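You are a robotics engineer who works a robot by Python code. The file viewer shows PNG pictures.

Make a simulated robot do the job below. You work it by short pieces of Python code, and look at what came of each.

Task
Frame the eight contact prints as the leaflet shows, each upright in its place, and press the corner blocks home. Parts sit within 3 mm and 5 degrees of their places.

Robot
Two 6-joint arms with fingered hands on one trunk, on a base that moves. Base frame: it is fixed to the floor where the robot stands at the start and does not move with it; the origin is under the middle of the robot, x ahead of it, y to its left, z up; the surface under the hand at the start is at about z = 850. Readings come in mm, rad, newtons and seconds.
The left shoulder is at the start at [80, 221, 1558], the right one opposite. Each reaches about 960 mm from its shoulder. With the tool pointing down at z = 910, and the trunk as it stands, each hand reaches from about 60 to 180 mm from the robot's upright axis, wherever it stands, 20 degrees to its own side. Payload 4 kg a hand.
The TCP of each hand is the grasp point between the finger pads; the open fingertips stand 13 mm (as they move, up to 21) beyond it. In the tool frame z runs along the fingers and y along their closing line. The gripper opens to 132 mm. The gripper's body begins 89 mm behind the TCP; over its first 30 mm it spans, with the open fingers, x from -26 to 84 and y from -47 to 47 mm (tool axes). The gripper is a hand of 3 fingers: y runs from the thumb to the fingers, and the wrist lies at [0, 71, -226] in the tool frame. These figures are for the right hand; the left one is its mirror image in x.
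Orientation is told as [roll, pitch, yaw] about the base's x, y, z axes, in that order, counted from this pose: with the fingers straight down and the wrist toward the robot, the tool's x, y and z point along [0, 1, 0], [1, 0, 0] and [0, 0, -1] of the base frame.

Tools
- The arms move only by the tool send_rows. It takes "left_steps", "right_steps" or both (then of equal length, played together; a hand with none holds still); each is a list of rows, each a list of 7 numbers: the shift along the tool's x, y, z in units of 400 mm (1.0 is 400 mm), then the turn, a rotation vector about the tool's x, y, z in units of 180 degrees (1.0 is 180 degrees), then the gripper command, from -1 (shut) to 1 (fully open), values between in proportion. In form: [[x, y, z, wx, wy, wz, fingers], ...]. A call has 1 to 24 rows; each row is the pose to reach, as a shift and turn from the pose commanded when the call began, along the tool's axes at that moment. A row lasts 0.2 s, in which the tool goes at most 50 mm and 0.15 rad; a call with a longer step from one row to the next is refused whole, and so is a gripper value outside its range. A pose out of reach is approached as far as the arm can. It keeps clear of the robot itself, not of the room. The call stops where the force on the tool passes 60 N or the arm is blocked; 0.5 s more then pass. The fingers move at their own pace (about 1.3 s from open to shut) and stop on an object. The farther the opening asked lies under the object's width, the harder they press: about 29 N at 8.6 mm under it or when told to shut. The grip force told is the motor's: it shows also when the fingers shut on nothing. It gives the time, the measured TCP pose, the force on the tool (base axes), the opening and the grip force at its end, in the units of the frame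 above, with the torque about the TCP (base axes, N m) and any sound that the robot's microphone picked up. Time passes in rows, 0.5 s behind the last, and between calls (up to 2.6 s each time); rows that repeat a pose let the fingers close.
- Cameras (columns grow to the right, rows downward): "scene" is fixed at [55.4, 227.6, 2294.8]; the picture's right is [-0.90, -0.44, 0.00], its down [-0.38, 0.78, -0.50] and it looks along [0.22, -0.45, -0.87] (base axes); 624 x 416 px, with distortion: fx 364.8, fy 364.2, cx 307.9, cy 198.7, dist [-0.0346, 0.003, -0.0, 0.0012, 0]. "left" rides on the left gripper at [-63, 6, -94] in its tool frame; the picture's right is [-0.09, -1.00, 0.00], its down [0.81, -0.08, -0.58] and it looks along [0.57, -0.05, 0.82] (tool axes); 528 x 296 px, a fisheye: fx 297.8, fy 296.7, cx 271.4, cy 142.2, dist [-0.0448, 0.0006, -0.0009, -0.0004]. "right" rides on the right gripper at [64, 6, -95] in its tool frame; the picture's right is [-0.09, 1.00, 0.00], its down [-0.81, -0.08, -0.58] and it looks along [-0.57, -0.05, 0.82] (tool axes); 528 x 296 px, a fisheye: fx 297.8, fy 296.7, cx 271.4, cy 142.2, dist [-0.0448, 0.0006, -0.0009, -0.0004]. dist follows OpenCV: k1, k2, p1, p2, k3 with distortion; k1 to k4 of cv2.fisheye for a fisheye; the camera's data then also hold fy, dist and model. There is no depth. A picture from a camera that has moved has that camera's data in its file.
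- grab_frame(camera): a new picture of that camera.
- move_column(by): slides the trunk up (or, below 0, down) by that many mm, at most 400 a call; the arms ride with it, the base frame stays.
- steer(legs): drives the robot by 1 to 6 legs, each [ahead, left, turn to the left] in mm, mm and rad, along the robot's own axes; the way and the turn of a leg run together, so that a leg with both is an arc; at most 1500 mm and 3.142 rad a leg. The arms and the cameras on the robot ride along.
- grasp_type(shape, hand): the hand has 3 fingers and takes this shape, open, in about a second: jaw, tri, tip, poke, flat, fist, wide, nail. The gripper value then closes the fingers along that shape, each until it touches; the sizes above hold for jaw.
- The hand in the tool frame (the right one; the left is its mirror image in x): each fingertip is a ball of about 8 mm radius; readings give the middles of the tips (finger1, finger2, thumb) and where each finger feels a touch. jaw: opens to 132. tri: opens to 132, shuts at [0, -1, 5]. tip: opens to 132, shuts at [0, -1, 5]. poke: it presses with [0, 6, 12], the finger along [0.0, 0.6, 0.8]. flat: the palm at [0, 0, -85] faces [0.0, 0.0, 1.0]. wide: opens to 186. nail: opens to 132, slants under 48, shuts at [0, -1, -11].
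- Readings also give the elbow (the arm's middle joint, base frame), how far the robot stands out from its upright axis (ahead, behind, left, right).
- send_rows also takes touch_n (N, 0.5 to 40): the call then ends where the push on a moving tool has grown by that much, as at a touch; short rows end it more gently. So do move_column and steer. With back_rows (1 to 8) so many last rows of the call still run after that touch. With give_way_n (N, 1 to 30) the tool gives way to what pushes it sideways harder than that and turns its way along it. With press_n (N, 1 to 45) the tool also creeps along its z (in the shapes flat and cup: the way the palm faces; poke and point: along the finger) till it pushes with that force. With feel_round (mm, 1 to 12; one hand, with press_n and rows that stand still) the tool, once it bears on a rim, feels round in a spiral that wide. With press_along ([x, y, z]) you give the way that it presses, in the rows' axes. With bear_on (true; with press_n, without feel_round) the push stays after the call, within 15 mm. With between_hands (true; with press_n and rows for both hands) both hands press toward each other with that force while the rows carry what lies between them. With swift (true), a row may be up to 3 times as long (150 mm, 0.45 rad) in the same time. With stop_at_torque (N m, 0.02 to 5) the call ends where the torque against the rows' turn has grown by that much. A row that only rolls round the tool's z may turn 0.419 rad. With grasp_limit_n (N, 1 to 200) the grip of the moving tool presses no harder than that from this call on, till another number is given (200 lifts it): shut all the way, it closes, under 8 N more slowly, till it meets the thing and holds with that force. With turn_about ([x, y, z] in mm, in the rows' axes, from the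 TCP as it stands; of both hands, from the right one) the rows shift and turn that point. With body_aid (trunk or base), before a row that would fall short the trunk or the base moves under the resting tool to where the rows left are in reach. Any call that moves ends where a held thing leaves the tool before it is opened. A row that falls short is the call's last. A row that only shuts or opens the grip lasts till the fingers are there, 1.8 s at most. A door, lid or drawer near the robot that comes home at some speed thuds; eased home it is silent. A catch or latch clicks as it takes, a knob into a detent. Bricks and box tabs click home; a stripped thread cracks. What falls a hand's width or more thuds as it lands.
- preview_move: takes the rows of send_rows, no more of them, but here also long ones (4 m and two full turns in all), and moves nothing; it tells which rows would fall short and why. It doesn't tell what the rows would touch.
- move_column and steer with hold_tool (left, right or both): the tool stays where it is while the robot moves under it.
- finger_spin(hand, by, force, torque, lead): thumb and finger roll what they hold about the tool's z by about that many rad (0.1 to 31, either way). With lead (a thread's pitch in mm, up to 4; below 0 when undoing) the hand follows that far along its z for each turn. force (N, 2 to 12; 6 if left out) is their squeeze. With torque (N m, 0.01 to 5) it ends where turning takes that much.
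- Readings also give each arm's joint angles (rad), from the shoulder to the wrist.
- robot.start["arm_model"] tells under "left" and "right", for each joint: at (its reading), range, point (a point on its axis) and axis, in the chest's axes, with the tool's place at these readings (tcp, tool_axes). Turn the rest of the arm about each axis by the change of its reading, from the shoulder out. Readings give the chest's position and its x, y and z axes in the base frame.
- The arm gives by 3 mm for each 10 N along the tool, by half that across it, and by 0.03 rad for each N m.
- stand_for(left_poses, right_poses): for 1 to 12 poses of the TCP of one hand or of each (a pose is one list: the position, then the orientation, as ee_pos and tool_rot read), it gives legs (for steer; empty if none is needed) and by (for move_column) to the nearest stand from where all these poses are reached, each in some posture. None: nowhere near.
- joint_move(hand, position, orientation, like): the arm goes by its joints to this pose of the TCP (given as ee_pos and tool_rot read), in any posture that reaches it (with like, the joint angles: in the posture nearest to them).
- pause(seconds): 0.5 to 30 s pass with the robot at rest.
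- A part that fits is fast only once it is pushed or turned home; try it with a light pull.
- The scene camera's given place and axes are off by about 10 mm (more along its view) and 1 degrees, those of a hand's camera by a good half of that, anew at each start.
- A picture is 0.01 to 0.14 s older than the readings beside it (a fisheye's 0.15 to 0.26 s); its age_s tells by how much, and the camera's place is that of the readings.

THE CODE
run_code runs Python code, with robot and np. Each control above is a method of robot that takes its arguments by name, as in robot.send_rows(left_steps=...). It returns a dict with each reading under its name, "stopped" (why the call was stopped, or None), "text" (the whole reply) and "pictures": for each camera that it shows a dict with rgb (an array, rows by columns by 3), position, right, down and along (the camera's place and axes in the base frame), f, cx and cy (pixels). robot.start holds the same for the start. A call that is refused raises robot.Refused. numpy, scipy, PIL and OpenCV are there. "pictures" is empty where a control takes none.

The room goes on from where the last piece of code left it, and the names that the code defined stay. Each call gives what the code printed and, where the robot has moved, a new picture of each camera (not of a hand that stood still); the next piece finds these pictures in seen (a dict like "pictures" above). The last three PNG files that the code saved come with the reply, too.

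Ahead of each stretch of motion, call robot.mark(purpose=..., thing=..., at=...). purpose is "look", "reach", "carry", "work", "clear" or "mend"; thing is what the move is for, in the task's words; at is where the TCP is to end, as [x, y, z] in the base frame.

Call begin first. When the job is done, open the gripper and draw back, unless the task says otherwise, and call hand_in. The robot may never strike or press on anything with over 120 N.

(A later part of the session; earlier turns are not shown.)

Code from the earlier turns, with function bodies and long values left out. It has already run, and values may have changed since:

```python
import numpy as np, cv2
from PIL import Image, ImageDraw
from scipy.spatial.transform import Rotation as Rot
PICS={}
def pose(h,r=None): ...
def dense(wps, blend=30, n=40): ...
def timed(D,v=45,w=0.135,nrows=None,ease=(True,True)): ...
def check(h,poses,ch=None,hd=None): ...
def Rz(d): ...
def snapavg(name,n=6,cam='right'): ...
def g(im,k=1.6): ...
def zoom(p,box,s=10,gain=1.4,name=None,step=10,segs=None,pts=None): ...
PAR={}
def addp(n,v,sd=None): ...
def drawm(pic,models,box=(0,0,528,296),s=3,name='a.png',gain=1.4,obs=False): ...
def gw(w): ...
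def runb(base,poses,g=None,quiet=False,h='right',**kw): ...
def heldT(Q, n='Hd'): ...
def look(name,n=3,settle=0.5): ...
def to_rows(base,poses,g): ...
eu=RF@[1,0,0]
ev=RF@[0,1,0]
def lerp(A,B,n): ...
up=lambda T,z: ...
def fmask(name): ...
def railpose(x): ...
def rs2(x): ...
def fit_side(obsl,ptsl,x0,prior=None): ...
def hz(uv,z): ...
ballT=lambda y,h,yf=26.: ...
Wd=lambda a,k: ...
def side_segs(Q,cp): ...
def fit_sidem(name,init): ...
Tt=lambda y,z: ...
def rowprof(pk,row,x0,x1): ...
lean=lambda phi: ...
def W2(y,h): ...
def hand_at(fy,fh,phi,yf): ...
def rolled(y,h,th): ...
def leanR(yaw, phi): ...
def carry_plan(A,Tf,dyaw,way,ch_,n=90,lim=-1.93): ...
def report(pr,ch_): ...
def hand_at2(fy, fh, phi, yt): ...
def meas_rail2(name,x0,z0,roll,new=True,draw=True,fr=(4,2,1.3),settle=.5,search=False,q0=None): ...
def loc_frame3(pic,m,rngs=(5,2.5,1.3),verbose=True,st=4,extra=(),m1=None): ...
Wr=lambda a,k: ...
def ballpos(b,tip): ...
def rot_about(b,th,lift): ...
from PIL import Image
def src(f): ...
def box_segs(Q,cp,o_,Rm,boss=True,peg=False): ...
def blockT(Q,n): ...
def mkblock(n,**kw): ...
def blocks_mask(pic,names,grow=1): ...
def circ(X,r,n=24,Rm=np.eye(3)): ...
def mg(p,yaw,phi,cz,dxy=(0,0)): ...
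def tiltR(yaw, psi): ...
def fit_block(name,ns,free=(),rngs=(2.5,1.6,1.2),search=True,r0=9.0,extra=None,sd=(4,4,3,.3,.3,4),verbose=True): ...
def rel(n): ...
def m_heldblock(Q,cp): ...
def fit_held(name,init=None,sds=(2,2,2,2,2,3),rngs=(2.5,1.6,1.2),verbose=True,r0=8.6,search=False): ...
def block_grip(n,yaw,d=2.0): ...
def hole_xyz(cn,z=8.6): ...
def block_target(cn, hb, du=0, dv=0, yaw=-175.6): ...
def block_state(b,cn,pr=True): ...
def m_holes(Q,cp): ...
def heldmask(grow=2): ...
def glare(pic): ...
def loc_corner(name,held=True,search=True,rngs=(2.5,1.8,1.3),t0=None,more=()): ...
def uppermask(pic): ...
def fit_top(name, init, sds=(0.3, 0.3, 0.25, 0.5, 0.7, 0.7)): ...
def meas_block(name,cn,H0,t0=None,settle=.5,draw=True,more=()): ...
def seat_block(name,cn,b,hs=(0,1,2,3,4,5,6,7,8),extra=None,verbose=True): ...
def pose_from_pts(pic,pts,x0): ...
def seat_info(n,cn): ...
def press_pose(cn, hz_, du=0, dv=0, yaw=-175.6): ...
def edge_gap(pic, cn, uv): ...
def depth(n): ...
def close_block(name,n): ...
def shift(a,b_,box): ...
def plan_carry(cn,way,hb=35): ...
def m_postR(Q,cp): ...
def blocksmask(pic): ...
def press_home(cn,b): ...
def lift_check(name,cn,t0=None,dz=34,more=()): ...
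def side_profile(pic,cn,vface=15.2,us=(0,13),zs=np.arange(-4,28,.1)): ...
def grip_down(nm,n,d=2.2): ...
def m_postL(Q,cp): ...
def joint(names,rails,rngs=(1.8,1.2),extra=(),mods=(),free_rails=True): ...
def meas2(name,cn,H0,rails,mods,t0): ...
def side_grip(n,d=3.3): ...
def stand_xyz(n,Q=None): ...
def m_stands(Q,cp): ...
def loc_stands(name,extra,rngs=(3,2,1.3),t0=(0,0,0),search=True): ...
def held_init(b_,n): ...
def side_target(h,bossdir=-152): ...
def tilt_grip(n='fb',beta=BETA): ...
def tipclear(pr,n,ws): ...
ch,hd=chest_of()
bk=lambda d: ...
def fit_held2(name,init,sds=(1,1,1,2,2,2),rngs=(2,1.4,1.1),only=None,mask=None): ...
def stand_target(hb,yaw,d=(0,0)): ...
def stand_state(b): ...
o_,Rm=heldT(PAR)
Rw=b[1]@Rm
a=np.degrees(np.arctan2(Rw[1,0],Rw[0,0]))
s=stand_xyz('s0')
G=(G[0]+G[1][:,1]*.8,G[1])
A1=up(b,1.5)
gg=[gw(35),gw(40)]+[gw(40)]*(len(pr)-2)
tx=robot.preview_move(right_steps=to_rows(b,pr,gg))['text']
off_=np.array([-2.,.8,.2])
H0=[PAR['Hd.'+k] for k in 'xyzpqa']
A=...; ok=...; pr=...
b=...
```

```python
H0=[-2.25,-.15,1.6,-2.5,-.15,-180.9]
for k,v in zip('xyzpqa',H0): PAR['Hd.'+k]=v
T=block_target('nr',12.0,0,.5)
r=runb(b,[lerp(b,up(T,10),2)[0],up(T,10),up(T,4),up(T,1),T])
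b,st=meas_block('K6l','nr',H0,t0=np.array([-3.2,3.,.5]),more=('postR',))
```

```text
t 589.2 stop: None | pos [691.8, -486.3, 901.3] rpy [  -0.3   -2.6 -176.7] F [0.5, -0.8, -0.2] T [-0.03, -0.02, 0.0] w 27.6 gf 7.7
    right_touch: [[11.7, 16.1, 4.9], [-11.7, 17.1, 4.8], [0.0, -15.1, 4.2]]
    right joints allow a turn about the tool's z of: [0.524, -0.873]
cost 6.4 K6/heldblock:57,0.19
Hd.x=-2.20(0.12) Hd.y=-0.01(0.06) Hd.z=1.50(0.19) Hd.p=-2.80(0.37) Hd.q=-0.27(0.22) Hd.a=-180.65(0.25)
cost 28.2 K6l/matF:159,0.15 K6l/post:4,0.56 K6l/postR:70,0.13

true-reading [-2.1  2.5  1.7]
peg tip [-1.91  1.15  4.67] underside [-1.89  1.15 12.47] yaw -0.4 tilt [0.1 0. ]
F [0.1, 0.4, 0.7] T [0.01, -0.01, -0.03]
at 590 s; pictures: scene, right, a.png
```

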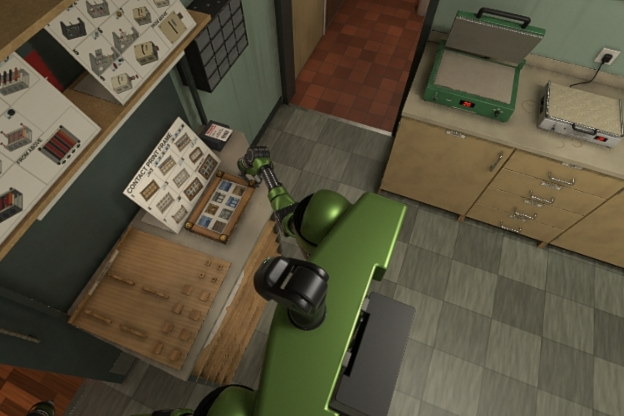

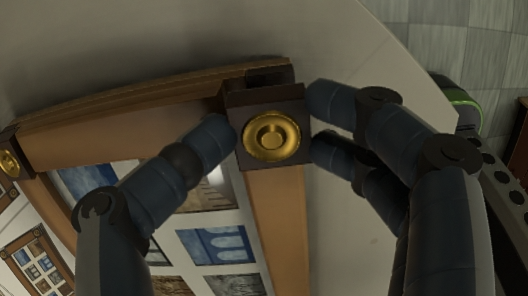

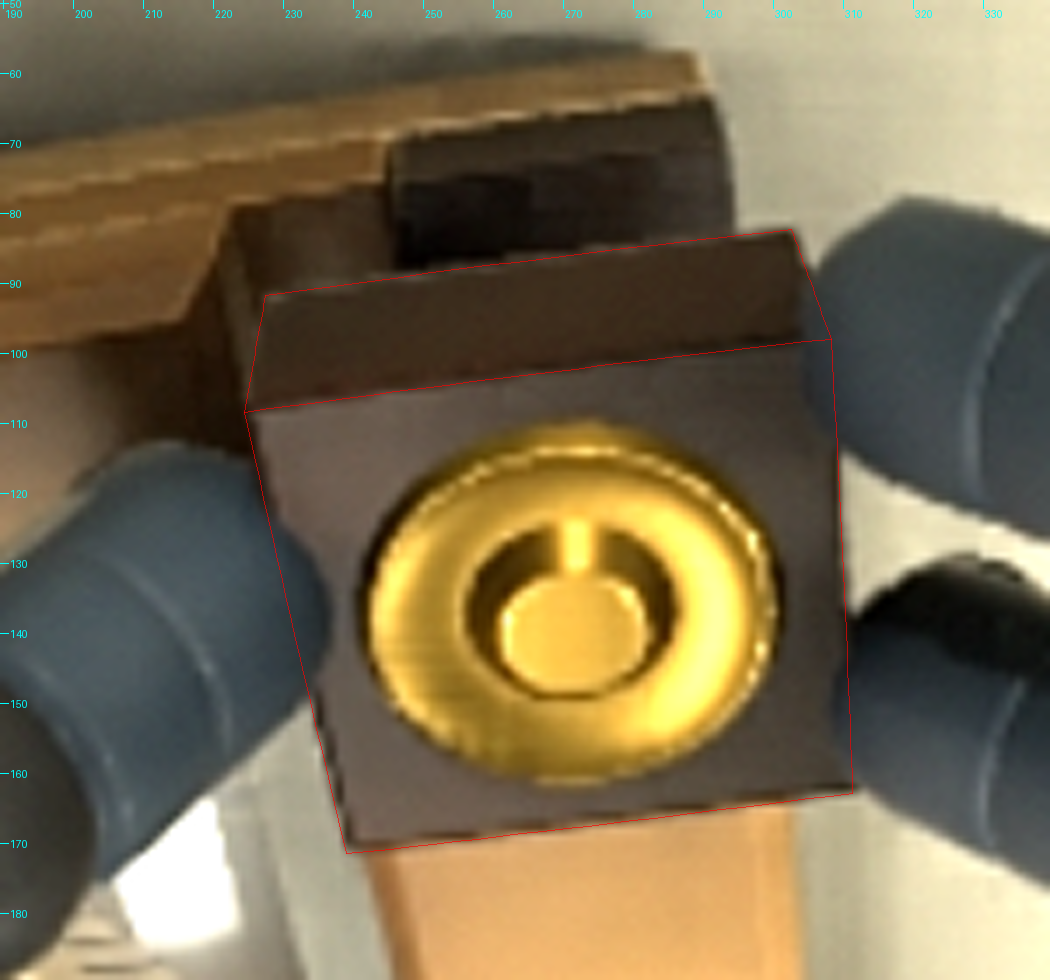

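```python
p_=b[0]+1.6*eu-.5*ev; R_=Rz(.3)@b[1]
r=runb(b,[(p_+[0,0,-z],R_) for z in(.8,1.8,2.8)],touch_n=2.5)
b,st=meas_block('K6m','nr',H0,t0=np.array([-2.5,2.7,1.]),more=('postR',),draw=False)
```

```text
t 590.7 stop: None | pos [694.2, -487.8, 898.9] rpy [  -0.3   -2.6 -176.6] F [0.7, 0.4, -0.5] T [0.02, -0.01, -0.01] w 27.6 gf 7.8
    right_touch: [[11.2, 15.8, 4.5], [-11.5, 16.0, 5.4], [-0.4, -15.6, 4.0]]
    right joints allow a turn about the tool's z of: [0.524, -0.873]
cost 6.2 K6/heldblock:57,0.19
Hd.x=-2.20(0.12) Hd.y=-0.01(0.06) Hd.z=1.49(0.19) Hd.p=-2.81(0.37) Hd.q=-0.23(0.22) Hd.a=-180.66(0.25)
cost 24.6 K6m/matF:154,0.15 K6m/post:2,0.78 K6m/postR:70,0.14

true-reading [-2.9  2.1  0.3]
peg tip [0.12 0.3  2.18] underside [0.13 0.29 9.98] yaw -0.4 tilt [ 0.1 -0.1]
F [-0.1, 1.1, 0.9] T [0.03, 0.01, -0.01]
at 591 s; pictures: scene
```

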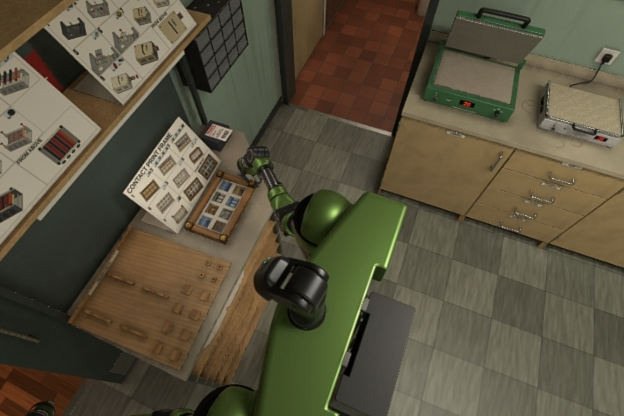

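```python
p_=b[0]+.15*ev
r=runb(b,[(p_+[0,0,-z],b[1]) for z in(.8,1.6,2.4,3.1)],touch_n=2.5)
b,st=meas_block('K6n','nr',H0,t0=np.array([-2.7,2.3,.6]),more=('postR',))
```

```text
t 592.8 stop: stopped in row 4 (right hand): the force on the tool changed by as much as was asked; the commanded pose now lies on the row's line, as far along as the tool got | pos [693.4, -487.3, 896.9] rpy [  -0.2   -2.6 -176.8] F [1.3, -0.7, 1.1] T [0.0, -0.01, 0.01] w 27.6 gf 7.9
    right_touch: [[11.3, 16.4, 4.7], [-12.4, 16.2, 3.9], [0.1, -16.2, 5.0]]
    right joints allow a turn about the tool's z of: [0.524, -0.873]
    stopped in row 4 (right hand): the force on the tool changed by as much as was asked; the commanded pose now lies on the row's line, as far along as the tool got
cost 7.3 K6/heldblock:58,0.19
Hd.x=-2.15(0.12) Hd.y=-0.08(0.06) Hd.z=1.44(0.19) Hd.p=-2.95(0.37) Hd.q=-0.37(0.21) Hd.a=-180.55(0.25)
cost 26.7 K6n/matF:153,0.15 K6n/post:5,0.85 K6n/postR:68,0.16

true-reading [-2.8  2.7  1.5]
peg tip [-0.52  1.28  1.45] underside [-0.54  1.29  9.25] yaw -0.5 tilt [-0.1  0.1]
F [-0.2, 0.4, 0.8] T [-0.04, -0.02, 0.01]
at 593 s; pictures: scene, a.png
```

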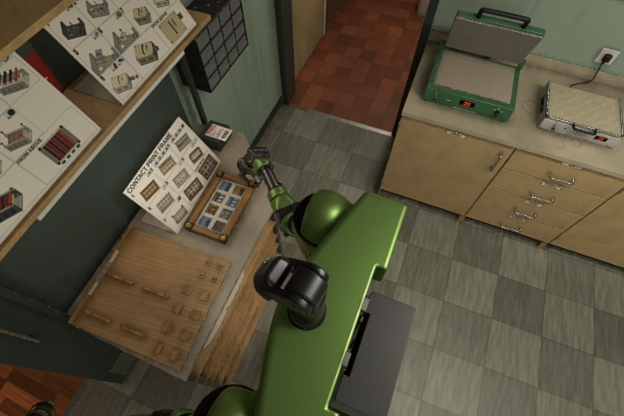

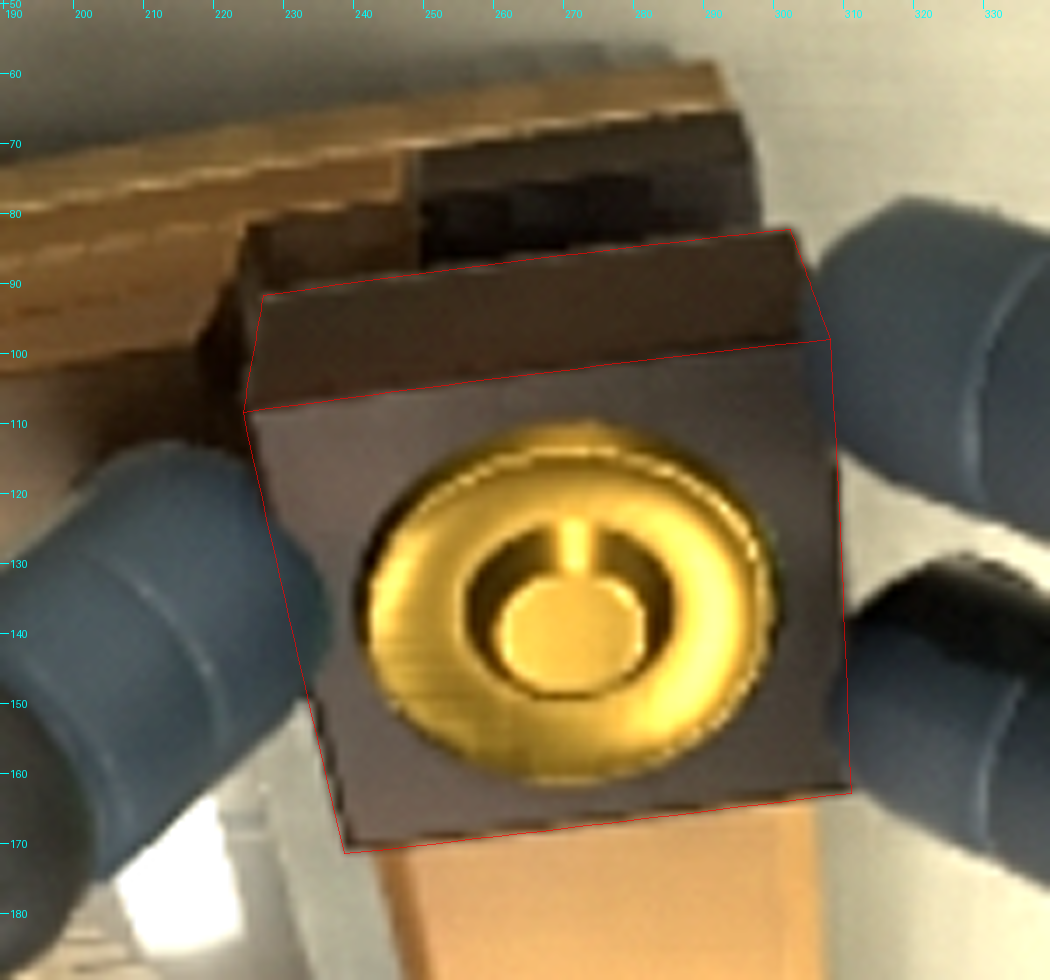

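```python
p_=b[0]+.45*eu-.8*ev
r=runb(b,[(p_+[0,0,-z],b[1]) for z in(0,.6,1.2,1.8)],touch_n=3.5)
b,st=meas_block('K6o','nr',H0,t0=np.array([-2.7,2.3,.8]),more=('postR',),draw=False)
```

```text
t 594.5 stop: None | pos [694.5, -488.5, 897.7] rpy [  -0.2   -2.3 -176.8] F [0.5, -1.1, 3.0] T [-0.03, -0.07, -0.03] w 27.7 gf 7.8
    right_touch: [[10.4, 16.5, 4.9], [-11.5, 15.8, 3.6], [1.5, -18.4, 6.4]]
    right joints allow a turn about the tool's z of: [0.524, -0.873]
cost 7.6 K6/heldblock:58,0.21
Hd.x=-2.17(0.12) Hd.y=-0.11(0.06) Hd.z=1.39(0.19) Hd.p=-2.97(0.37) Hd.q=0.04(0.22) Hd.a=-180.53(0.25)
cost 28.9 K6o/matF:153,0.16 K6o/post:3,1.12 K6o/postR:69,0.12

true-reading [-2.7  2.7  0.6]
peg tip [0.67 0.19 1.36] underside [0.62 0.17 9.16] yaw -0.7 tilt [-0.3 -0.1]
F [1.4, -1.5, 3.1] T [-0.02, -0.1, -0.02]
at 595 s; pictures: scene
```

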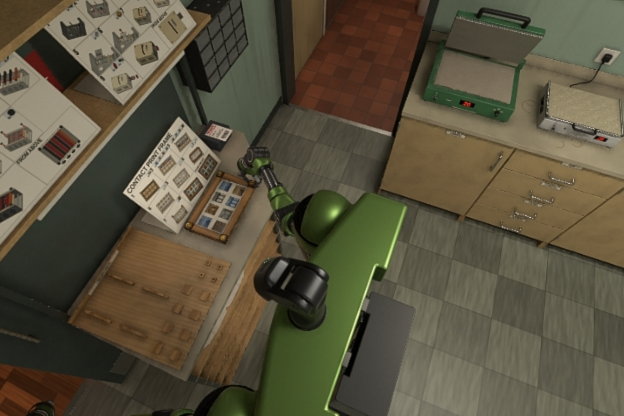

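```python
piv=b[0]+b[1]@np.array([0,-25.5,13.7]); Rr=Rot.from_rotvec(-ev*np.radians(3.5)).as_matrix()
T=(piv+Rr@(b[0]-piv),Rr@b[1]); tp_,_=block_state(T,'nr'); T=(T[0]-(tp_[0]-.1)*eu+.25*ev+[0,0,.3],T[1]); block_state(T,'nr')
r=runb(b,lerp(b,T,3),touch_n=4)
b,st=meas_block('K6p','nr',H0,t0=np.array([-2.7,2.5,.8]),more=('postR',))
```

```text
peg tip [ 1.23  0.19 -0.13] underside [0.71 0.17 7.66] yaw -0.6 tilt [-3.8 -0.1]
peg tip [0.1  0.44 0.17] underside [-0.42  0.42  7.96] yaw -0.6 tilt [-3.8 -0.1]
t 596.1 stop: None | pos [693.2, -488.3, 896.5] rpy [  -0.2    1.  -176.6] F [0.6, -0.2, 2.0] T [0.02, -0.05, 0.02] w 27.7 gf 7.5
    right_touch: [[10.9, 16.1, 4.6], [-11.2, 16.3, 3.5], [1.9, -17.4, 6.2]]
    right joints allow a turn about the tool's z of: [0.524, -1.047]
cost 8.2 K6/heldblock:58,0.19
Hd.x=-2.13(0.13) Hd.y=-0.17(0.06) Hd.z=1.34(0.19) Hd.p=-3.03(0.38) Hd.q=0.11(0.22) Hd.a=-180.38(0.26)
cost 24.3 K6p/matF:157,0.15 K6p/postR:69,0.15

true-reading [-3.5  2.1  0.4]
peg tip [ 0.16 -0.09 -0.05] underside [-0.34 -0.11  7.73] yaw -0.6 tilt [-3.7 -0.1]
F [1.4, -0.8, 2.3] T [-0.03, -0.05, -0.01]
at 597 s; pictures: scene, right, a.png
```

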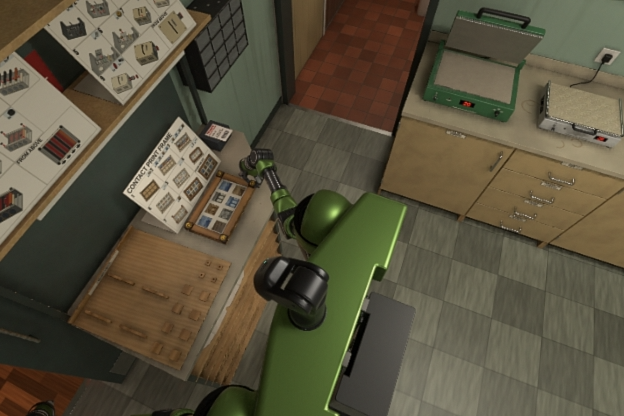

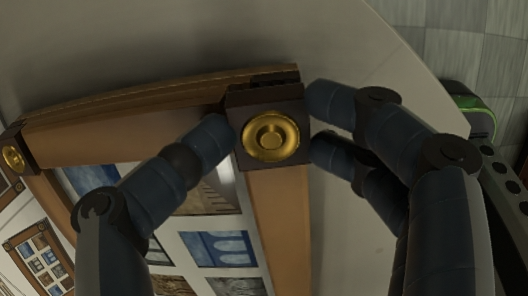

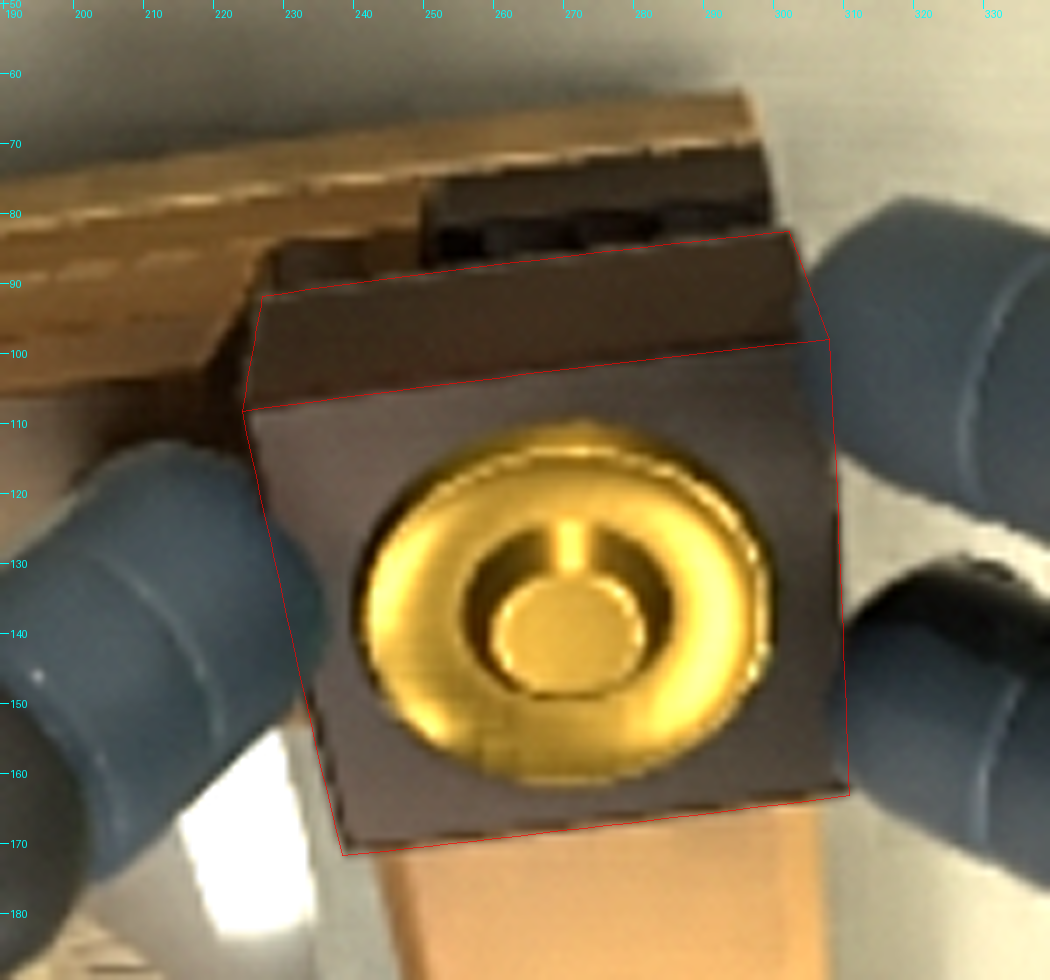

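```python
r=runb(b,[b],g=gw(33.5)); look('K6q'); b=loc_corner('K6q',t0=np.array([-3,2.3,.5]),more=('postR',)); seat_block('K6q','nr',b); drawm('K6q_right',['Snrt'],box=(190,50,340,190),s=7,name='a.png',gain=2.2)
```

```text
t 597.7 stop: None | pos [692.8, -488.1, 896.2] rpy [  -0.2    0.9 -176.6] F [-1.0, -0.5, 0.9] T [-0.02, -0.01, 0.01] w 32.7 gf 0.1
    right_touch: [-, -, [1.6, -25.7, 14.5]]
    right joints allow a turn about the tool's z of: [0.524, -1.047]
cost 24.3 K6q/matF:162,0.16 K6q/postR:68,0.13

true-reading [-3.7  2.2  0.3]
(np.float32(22.968054), (np.float64(2.0), 0))
cost 8.5 K6q/Snrt:71,0.18
Snr.x=690.54(0.04) Snr.y=-483.86(0.29) Snr.z=890.03(0.47) Snr.p=-1.07(0.43) Snr.q=-0.53(0.53) Snr.a=4.16(0.29)
seat: du -0.48 dv -0.06 gap 2.28 yaw -0.3 tilt -1.1 -0.5
at 598 s; pictures: scene, right, a.png
```

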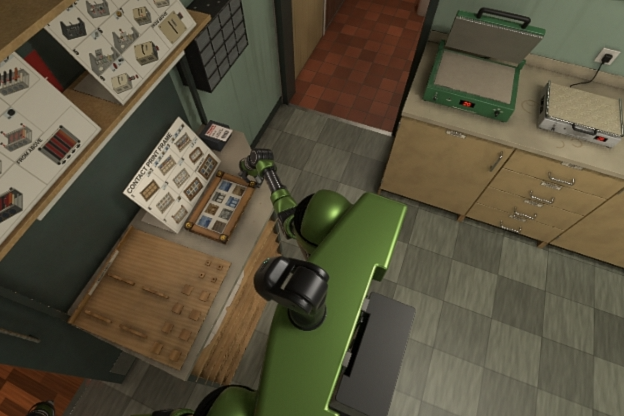

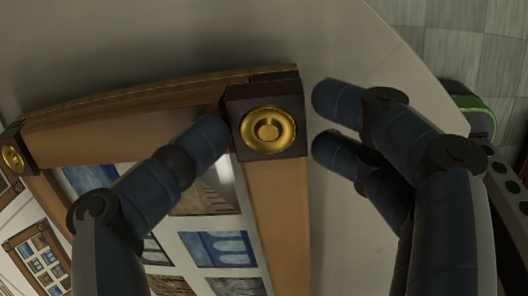

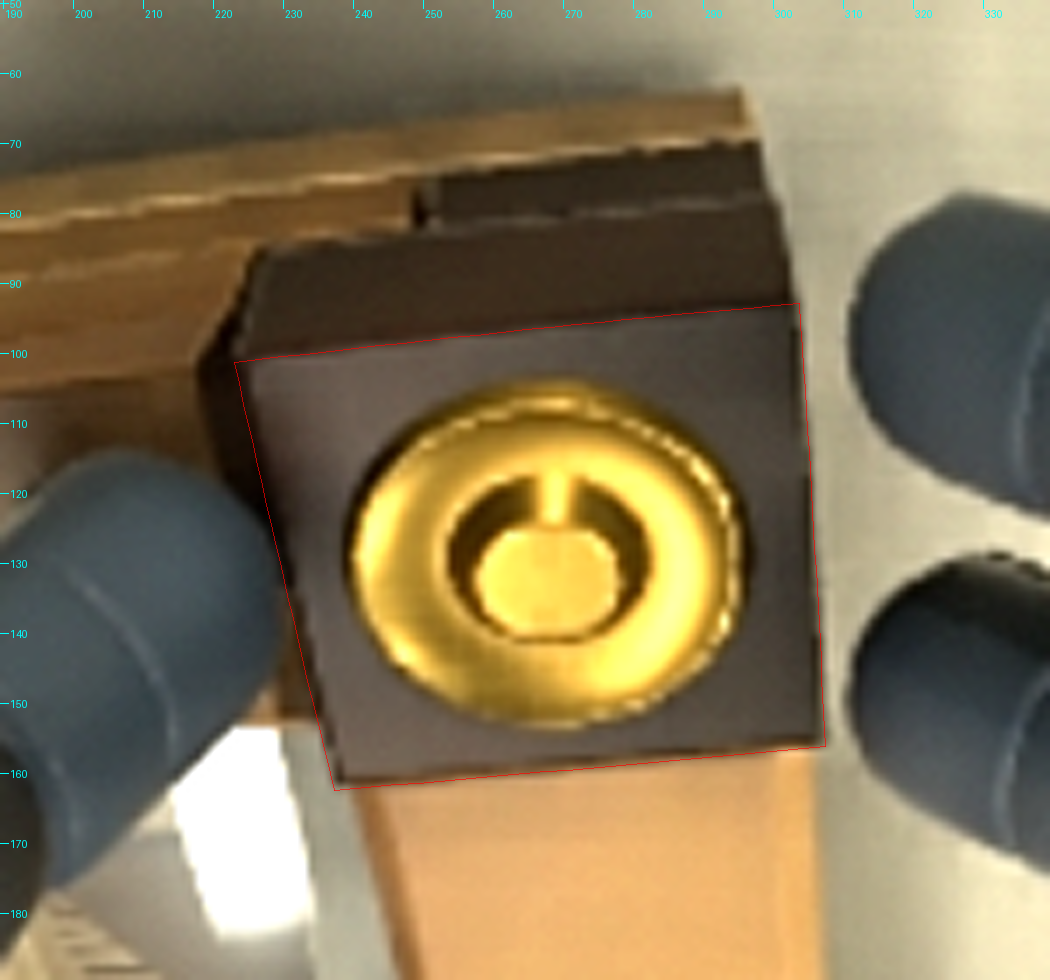

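```python
off_=np.array([-3.,2.2,.5])
r=press_home('nr',b)
if 'snap' in r['text']: b=lift_check('K6r','nr',t0=np.array([-3,2.2,.5]),more=('postR',))
```

```text
t 600.9 stop: None | pos [695.2, -483.8, 902.1] rpy [   0.    -2.3 -175.6] F [-0.2, 0.4, -0.2] T [-0.01, 0.03, -0.01] w 0.0 gf 28.9
    right joints allow a turn about the tool's z of: [0.524, -0.873]
t 602.3 stop: None | pos [693.1, -484.2, 896.9] rpy [   0.2   -2.5 -175.6] F [-7.8, 2.5, 22.2] T [0.08, 0.0, 0.09] w 0.0 gf 29.6
    right joints allow a turn about the tool's z of: [0.524, -0.873]
    heard: snap
['right_mean force: [-4.28, 1.77, 13.47]', 'heard: snap']
t 603.5 stop: None | pos [692.1, -482.7, 919.4] rpy [  -0.1   -2.8 -175.6] F [-0.3, 0.3, -0.4] T [0.02, 0.01, -0.02] w 37.9 gf 0.1
    right joints allow a turn about the tool's z of: [0.524, -1.047]
cost 125.9 K6r/matF:254,0.35 K6r/postR:43,0.43

true-reading [-2.3 -0.9  3.1]
(np.float32(24.76205), (np.float64(1.0), 0))
cost 15.9 K6r/Snrt:95,0.21
Snr.x=690.56(0.03) Snr.y=-485.07(0.10) Snr.z=891.13(0.21) Snr.p=1.14(0.30) Snr.q=-0.57(0.58) Snr.a=4.75(0.20)
seat: du -0.56 dv -1.27 gap 3.38 yaw 0.3 tilt 1.1 -0.6
at 604 s; pictures: scene, right, a.png
```

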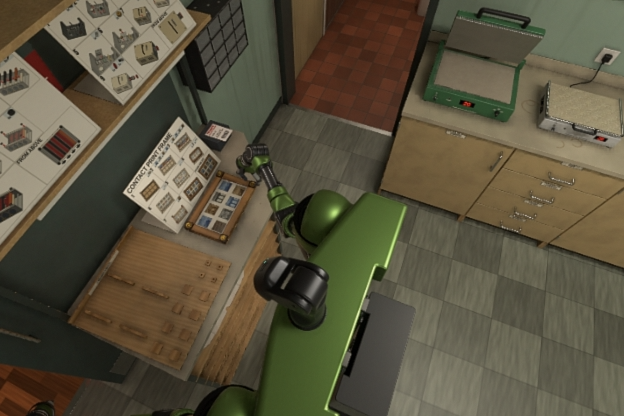

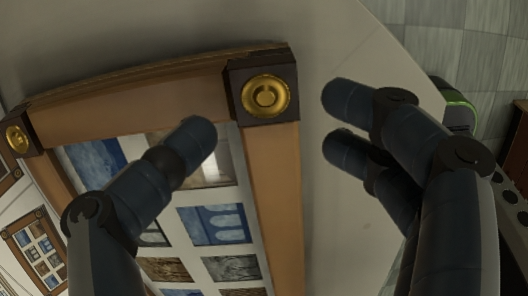

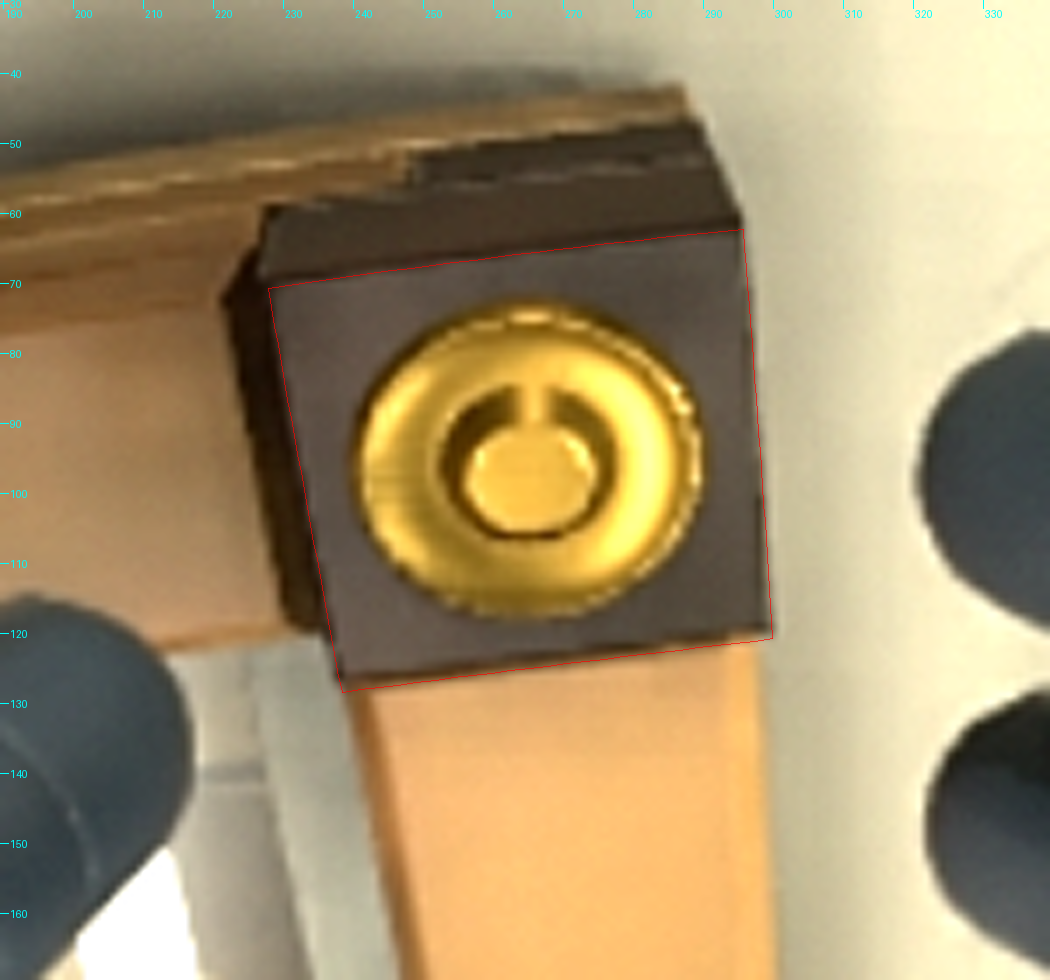

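```python
b=loc_corner('K6r',held=False,t0=np.array([-3,2.2,.5])); seat_block('K6r','nr',b,hs=(-1,3))
I=Image.new('RGB',(1400,500),'white'); Dr=ImageDraw.Draw(I)
for z in range(-4,28): Dr.line([(40+(z+4)*42,0),(40+(z+4)*42,500)],fill=(220,220,220)); Dr.text((42+(z+4)*42,485),str(z),fill='black')
for pic,cn,col in(('K6q_right','nr','red'),('K6r_right','nr','blue'),('K6h_right','nr','green'),('K2r_right','fr','black')):
    zs,pf=side_profile(pic,cn); Dr.line([(40+(z+4)*42,480-v*6) for z,v in zip(zs,pf)],fill=col,width=2)
I.save('a.png')
A=pose('right'); E=(np.array([640,-425,1075.]),leanR(-175.6,0))
D=dense([A,up(A,40),E],30); pr=timed(D); print(len(pr),check('right',pr,ch,hd)); print(robot.preview_move(right_steps=to_rows(A,pr,1))['text'])
```

```text
cost 24.8 K6r/matF:262,0.15

true-reading [-2.3  2.  -0.6]
(np.float32(25.446514), (np.float64(3.0), 0))
cost 21.2 K6r/Snrt:99,0.21
Snr.x=690.73(0.03) Snr.y=-482.18(0.10) Snr.z=887.98(0.21) Snr.p=1.06(0.29) Snr.q=-1.40(0.56) Snr.a=4.36(0.20)
seat: du -0.17 dv 1.60 gap 0.23 yaw -0.1 tilt 1.1 -1.4
7 (array([0.68, 0.64, 0.59, 0.52, 0.45, 0.4 , 0.38]), np.float64(0.16761256272522518))
every row is in reach
right fingertips at the last pose, as now bent (base frame): [[613.0, -441.0, 1070.0], [611.0, -417.0, 1069.0], [670.0, -424.0, 1071.0]]
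at 604 s; pictures: scene, a.png
```

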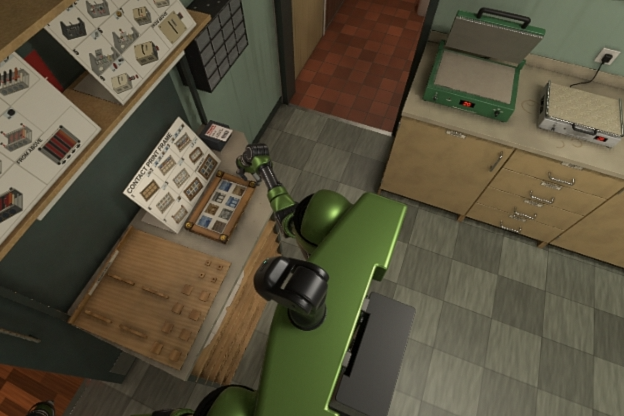

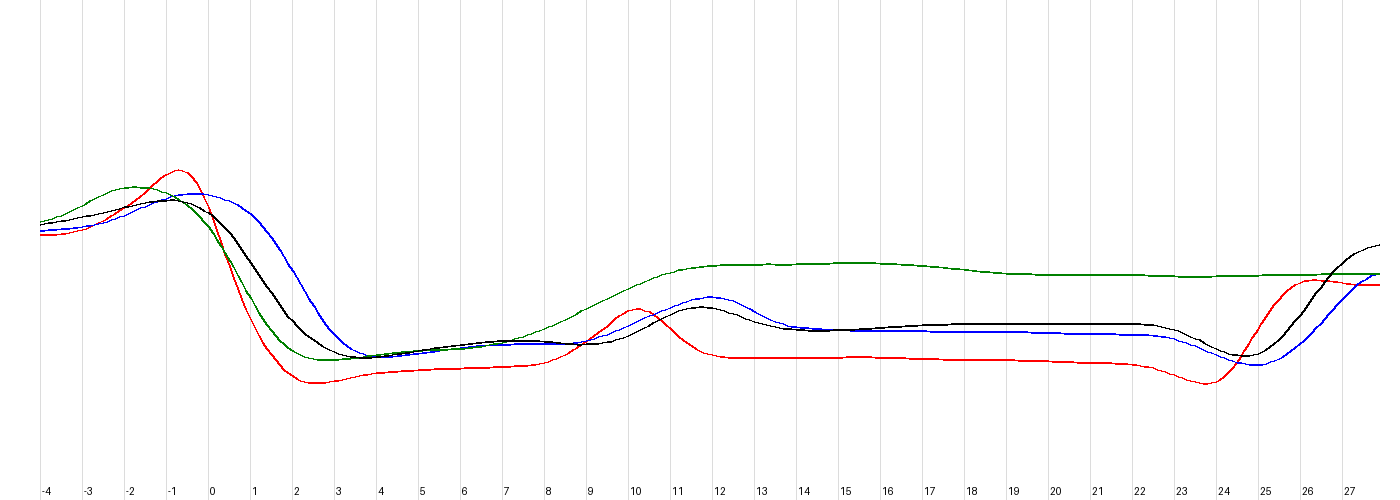

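```python
robot.mark(purpose="clear",thing="framed contact prints",at=[float(x) for x in E[0]])
r=runb(A,pr,g=np.linspace(gw(50),1,len(pr)),grasp_limit_n=200)
look('End',n=6); p=PICS['End_right']; Image.fromarray(g(p['rgb'],1.3)).resize((1584,888),Image.BICUBIC).save('a.png')
sc=snapavg('End',4,cam='scene'); zoom(sc,(60,100,300,380),s=4,gain=1.2,name='b.png',step=0); print(r['left_ee_pos'],r['left_gripper_width'],r['right_gripper_width'])
```

```text
t 605.9 stop: None | pos [641.3, -425.9, 1075.4] rpy [   0.3    0.1 -175.7] F [-0.4, -0.6, -0.4] T [-0.02, 0.01, 0.02] w 129.8 gf 0.0
    right joints allow a turn about the tool's z of: [0.524, -0.873]
[759.3, 630.6, 1031.9] 103.8 129.8
at 606 s; pictures: scene, right, a.png, b.png
```

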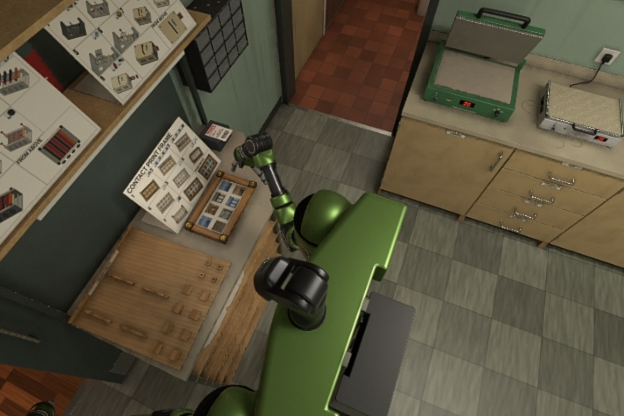

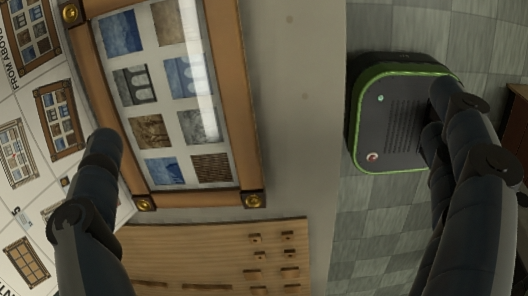

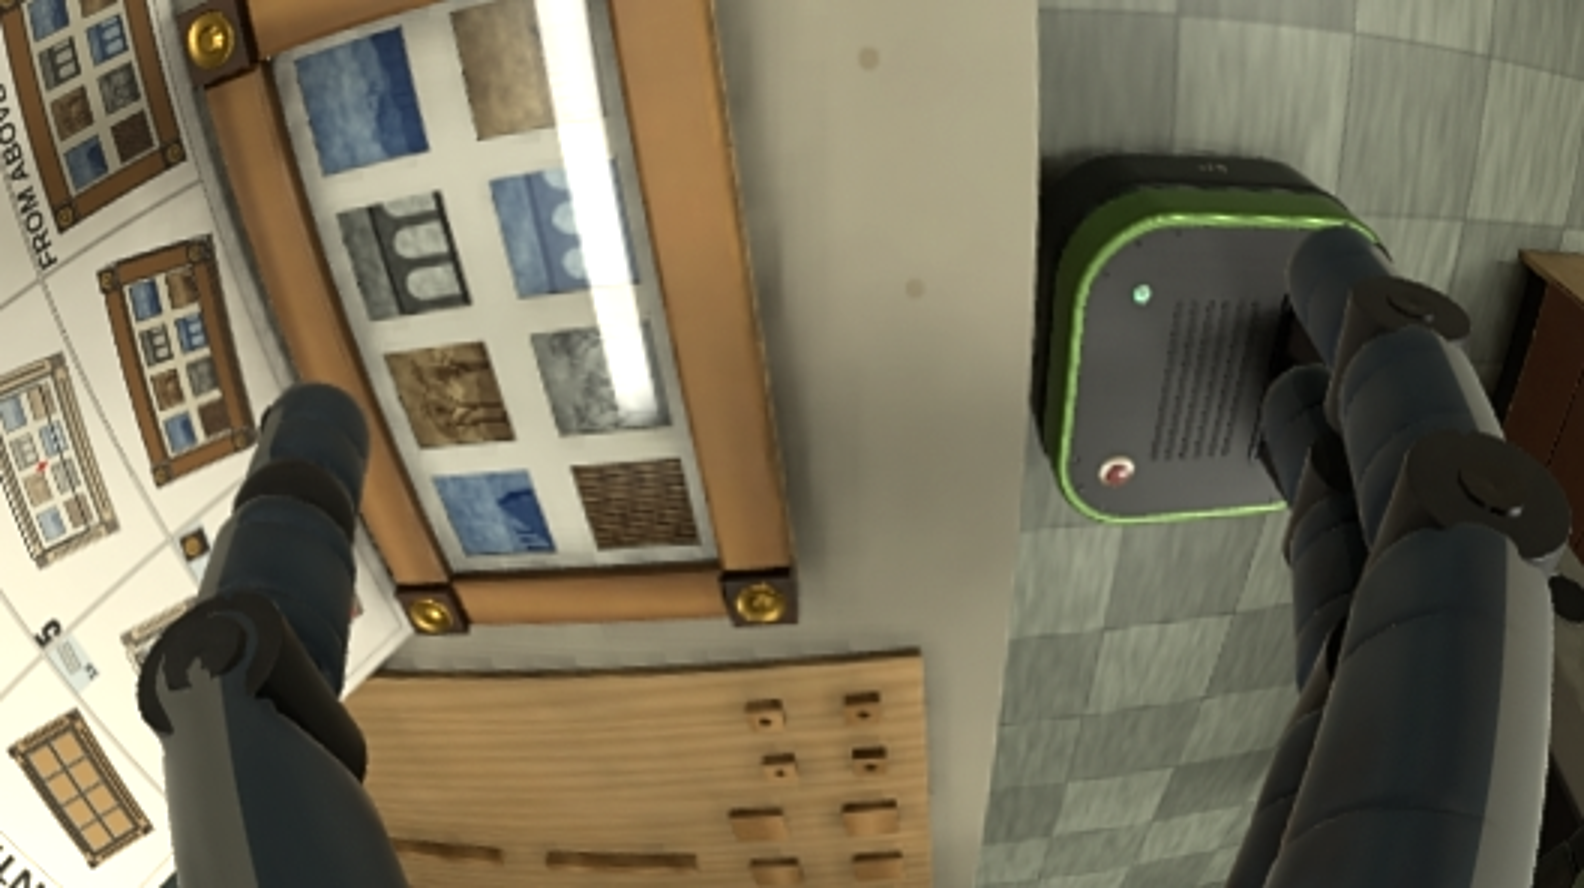

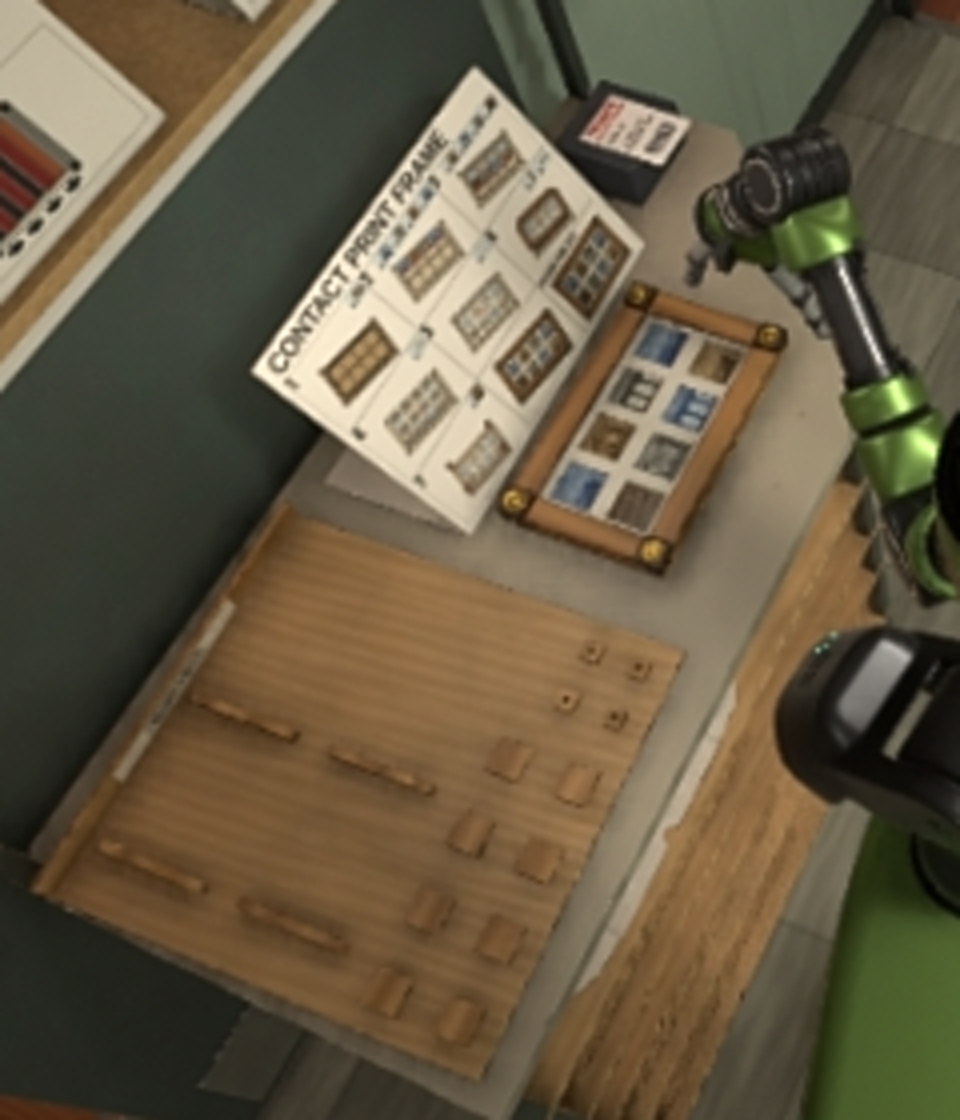

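Request:
hand_in()

```text
Handed in.
```

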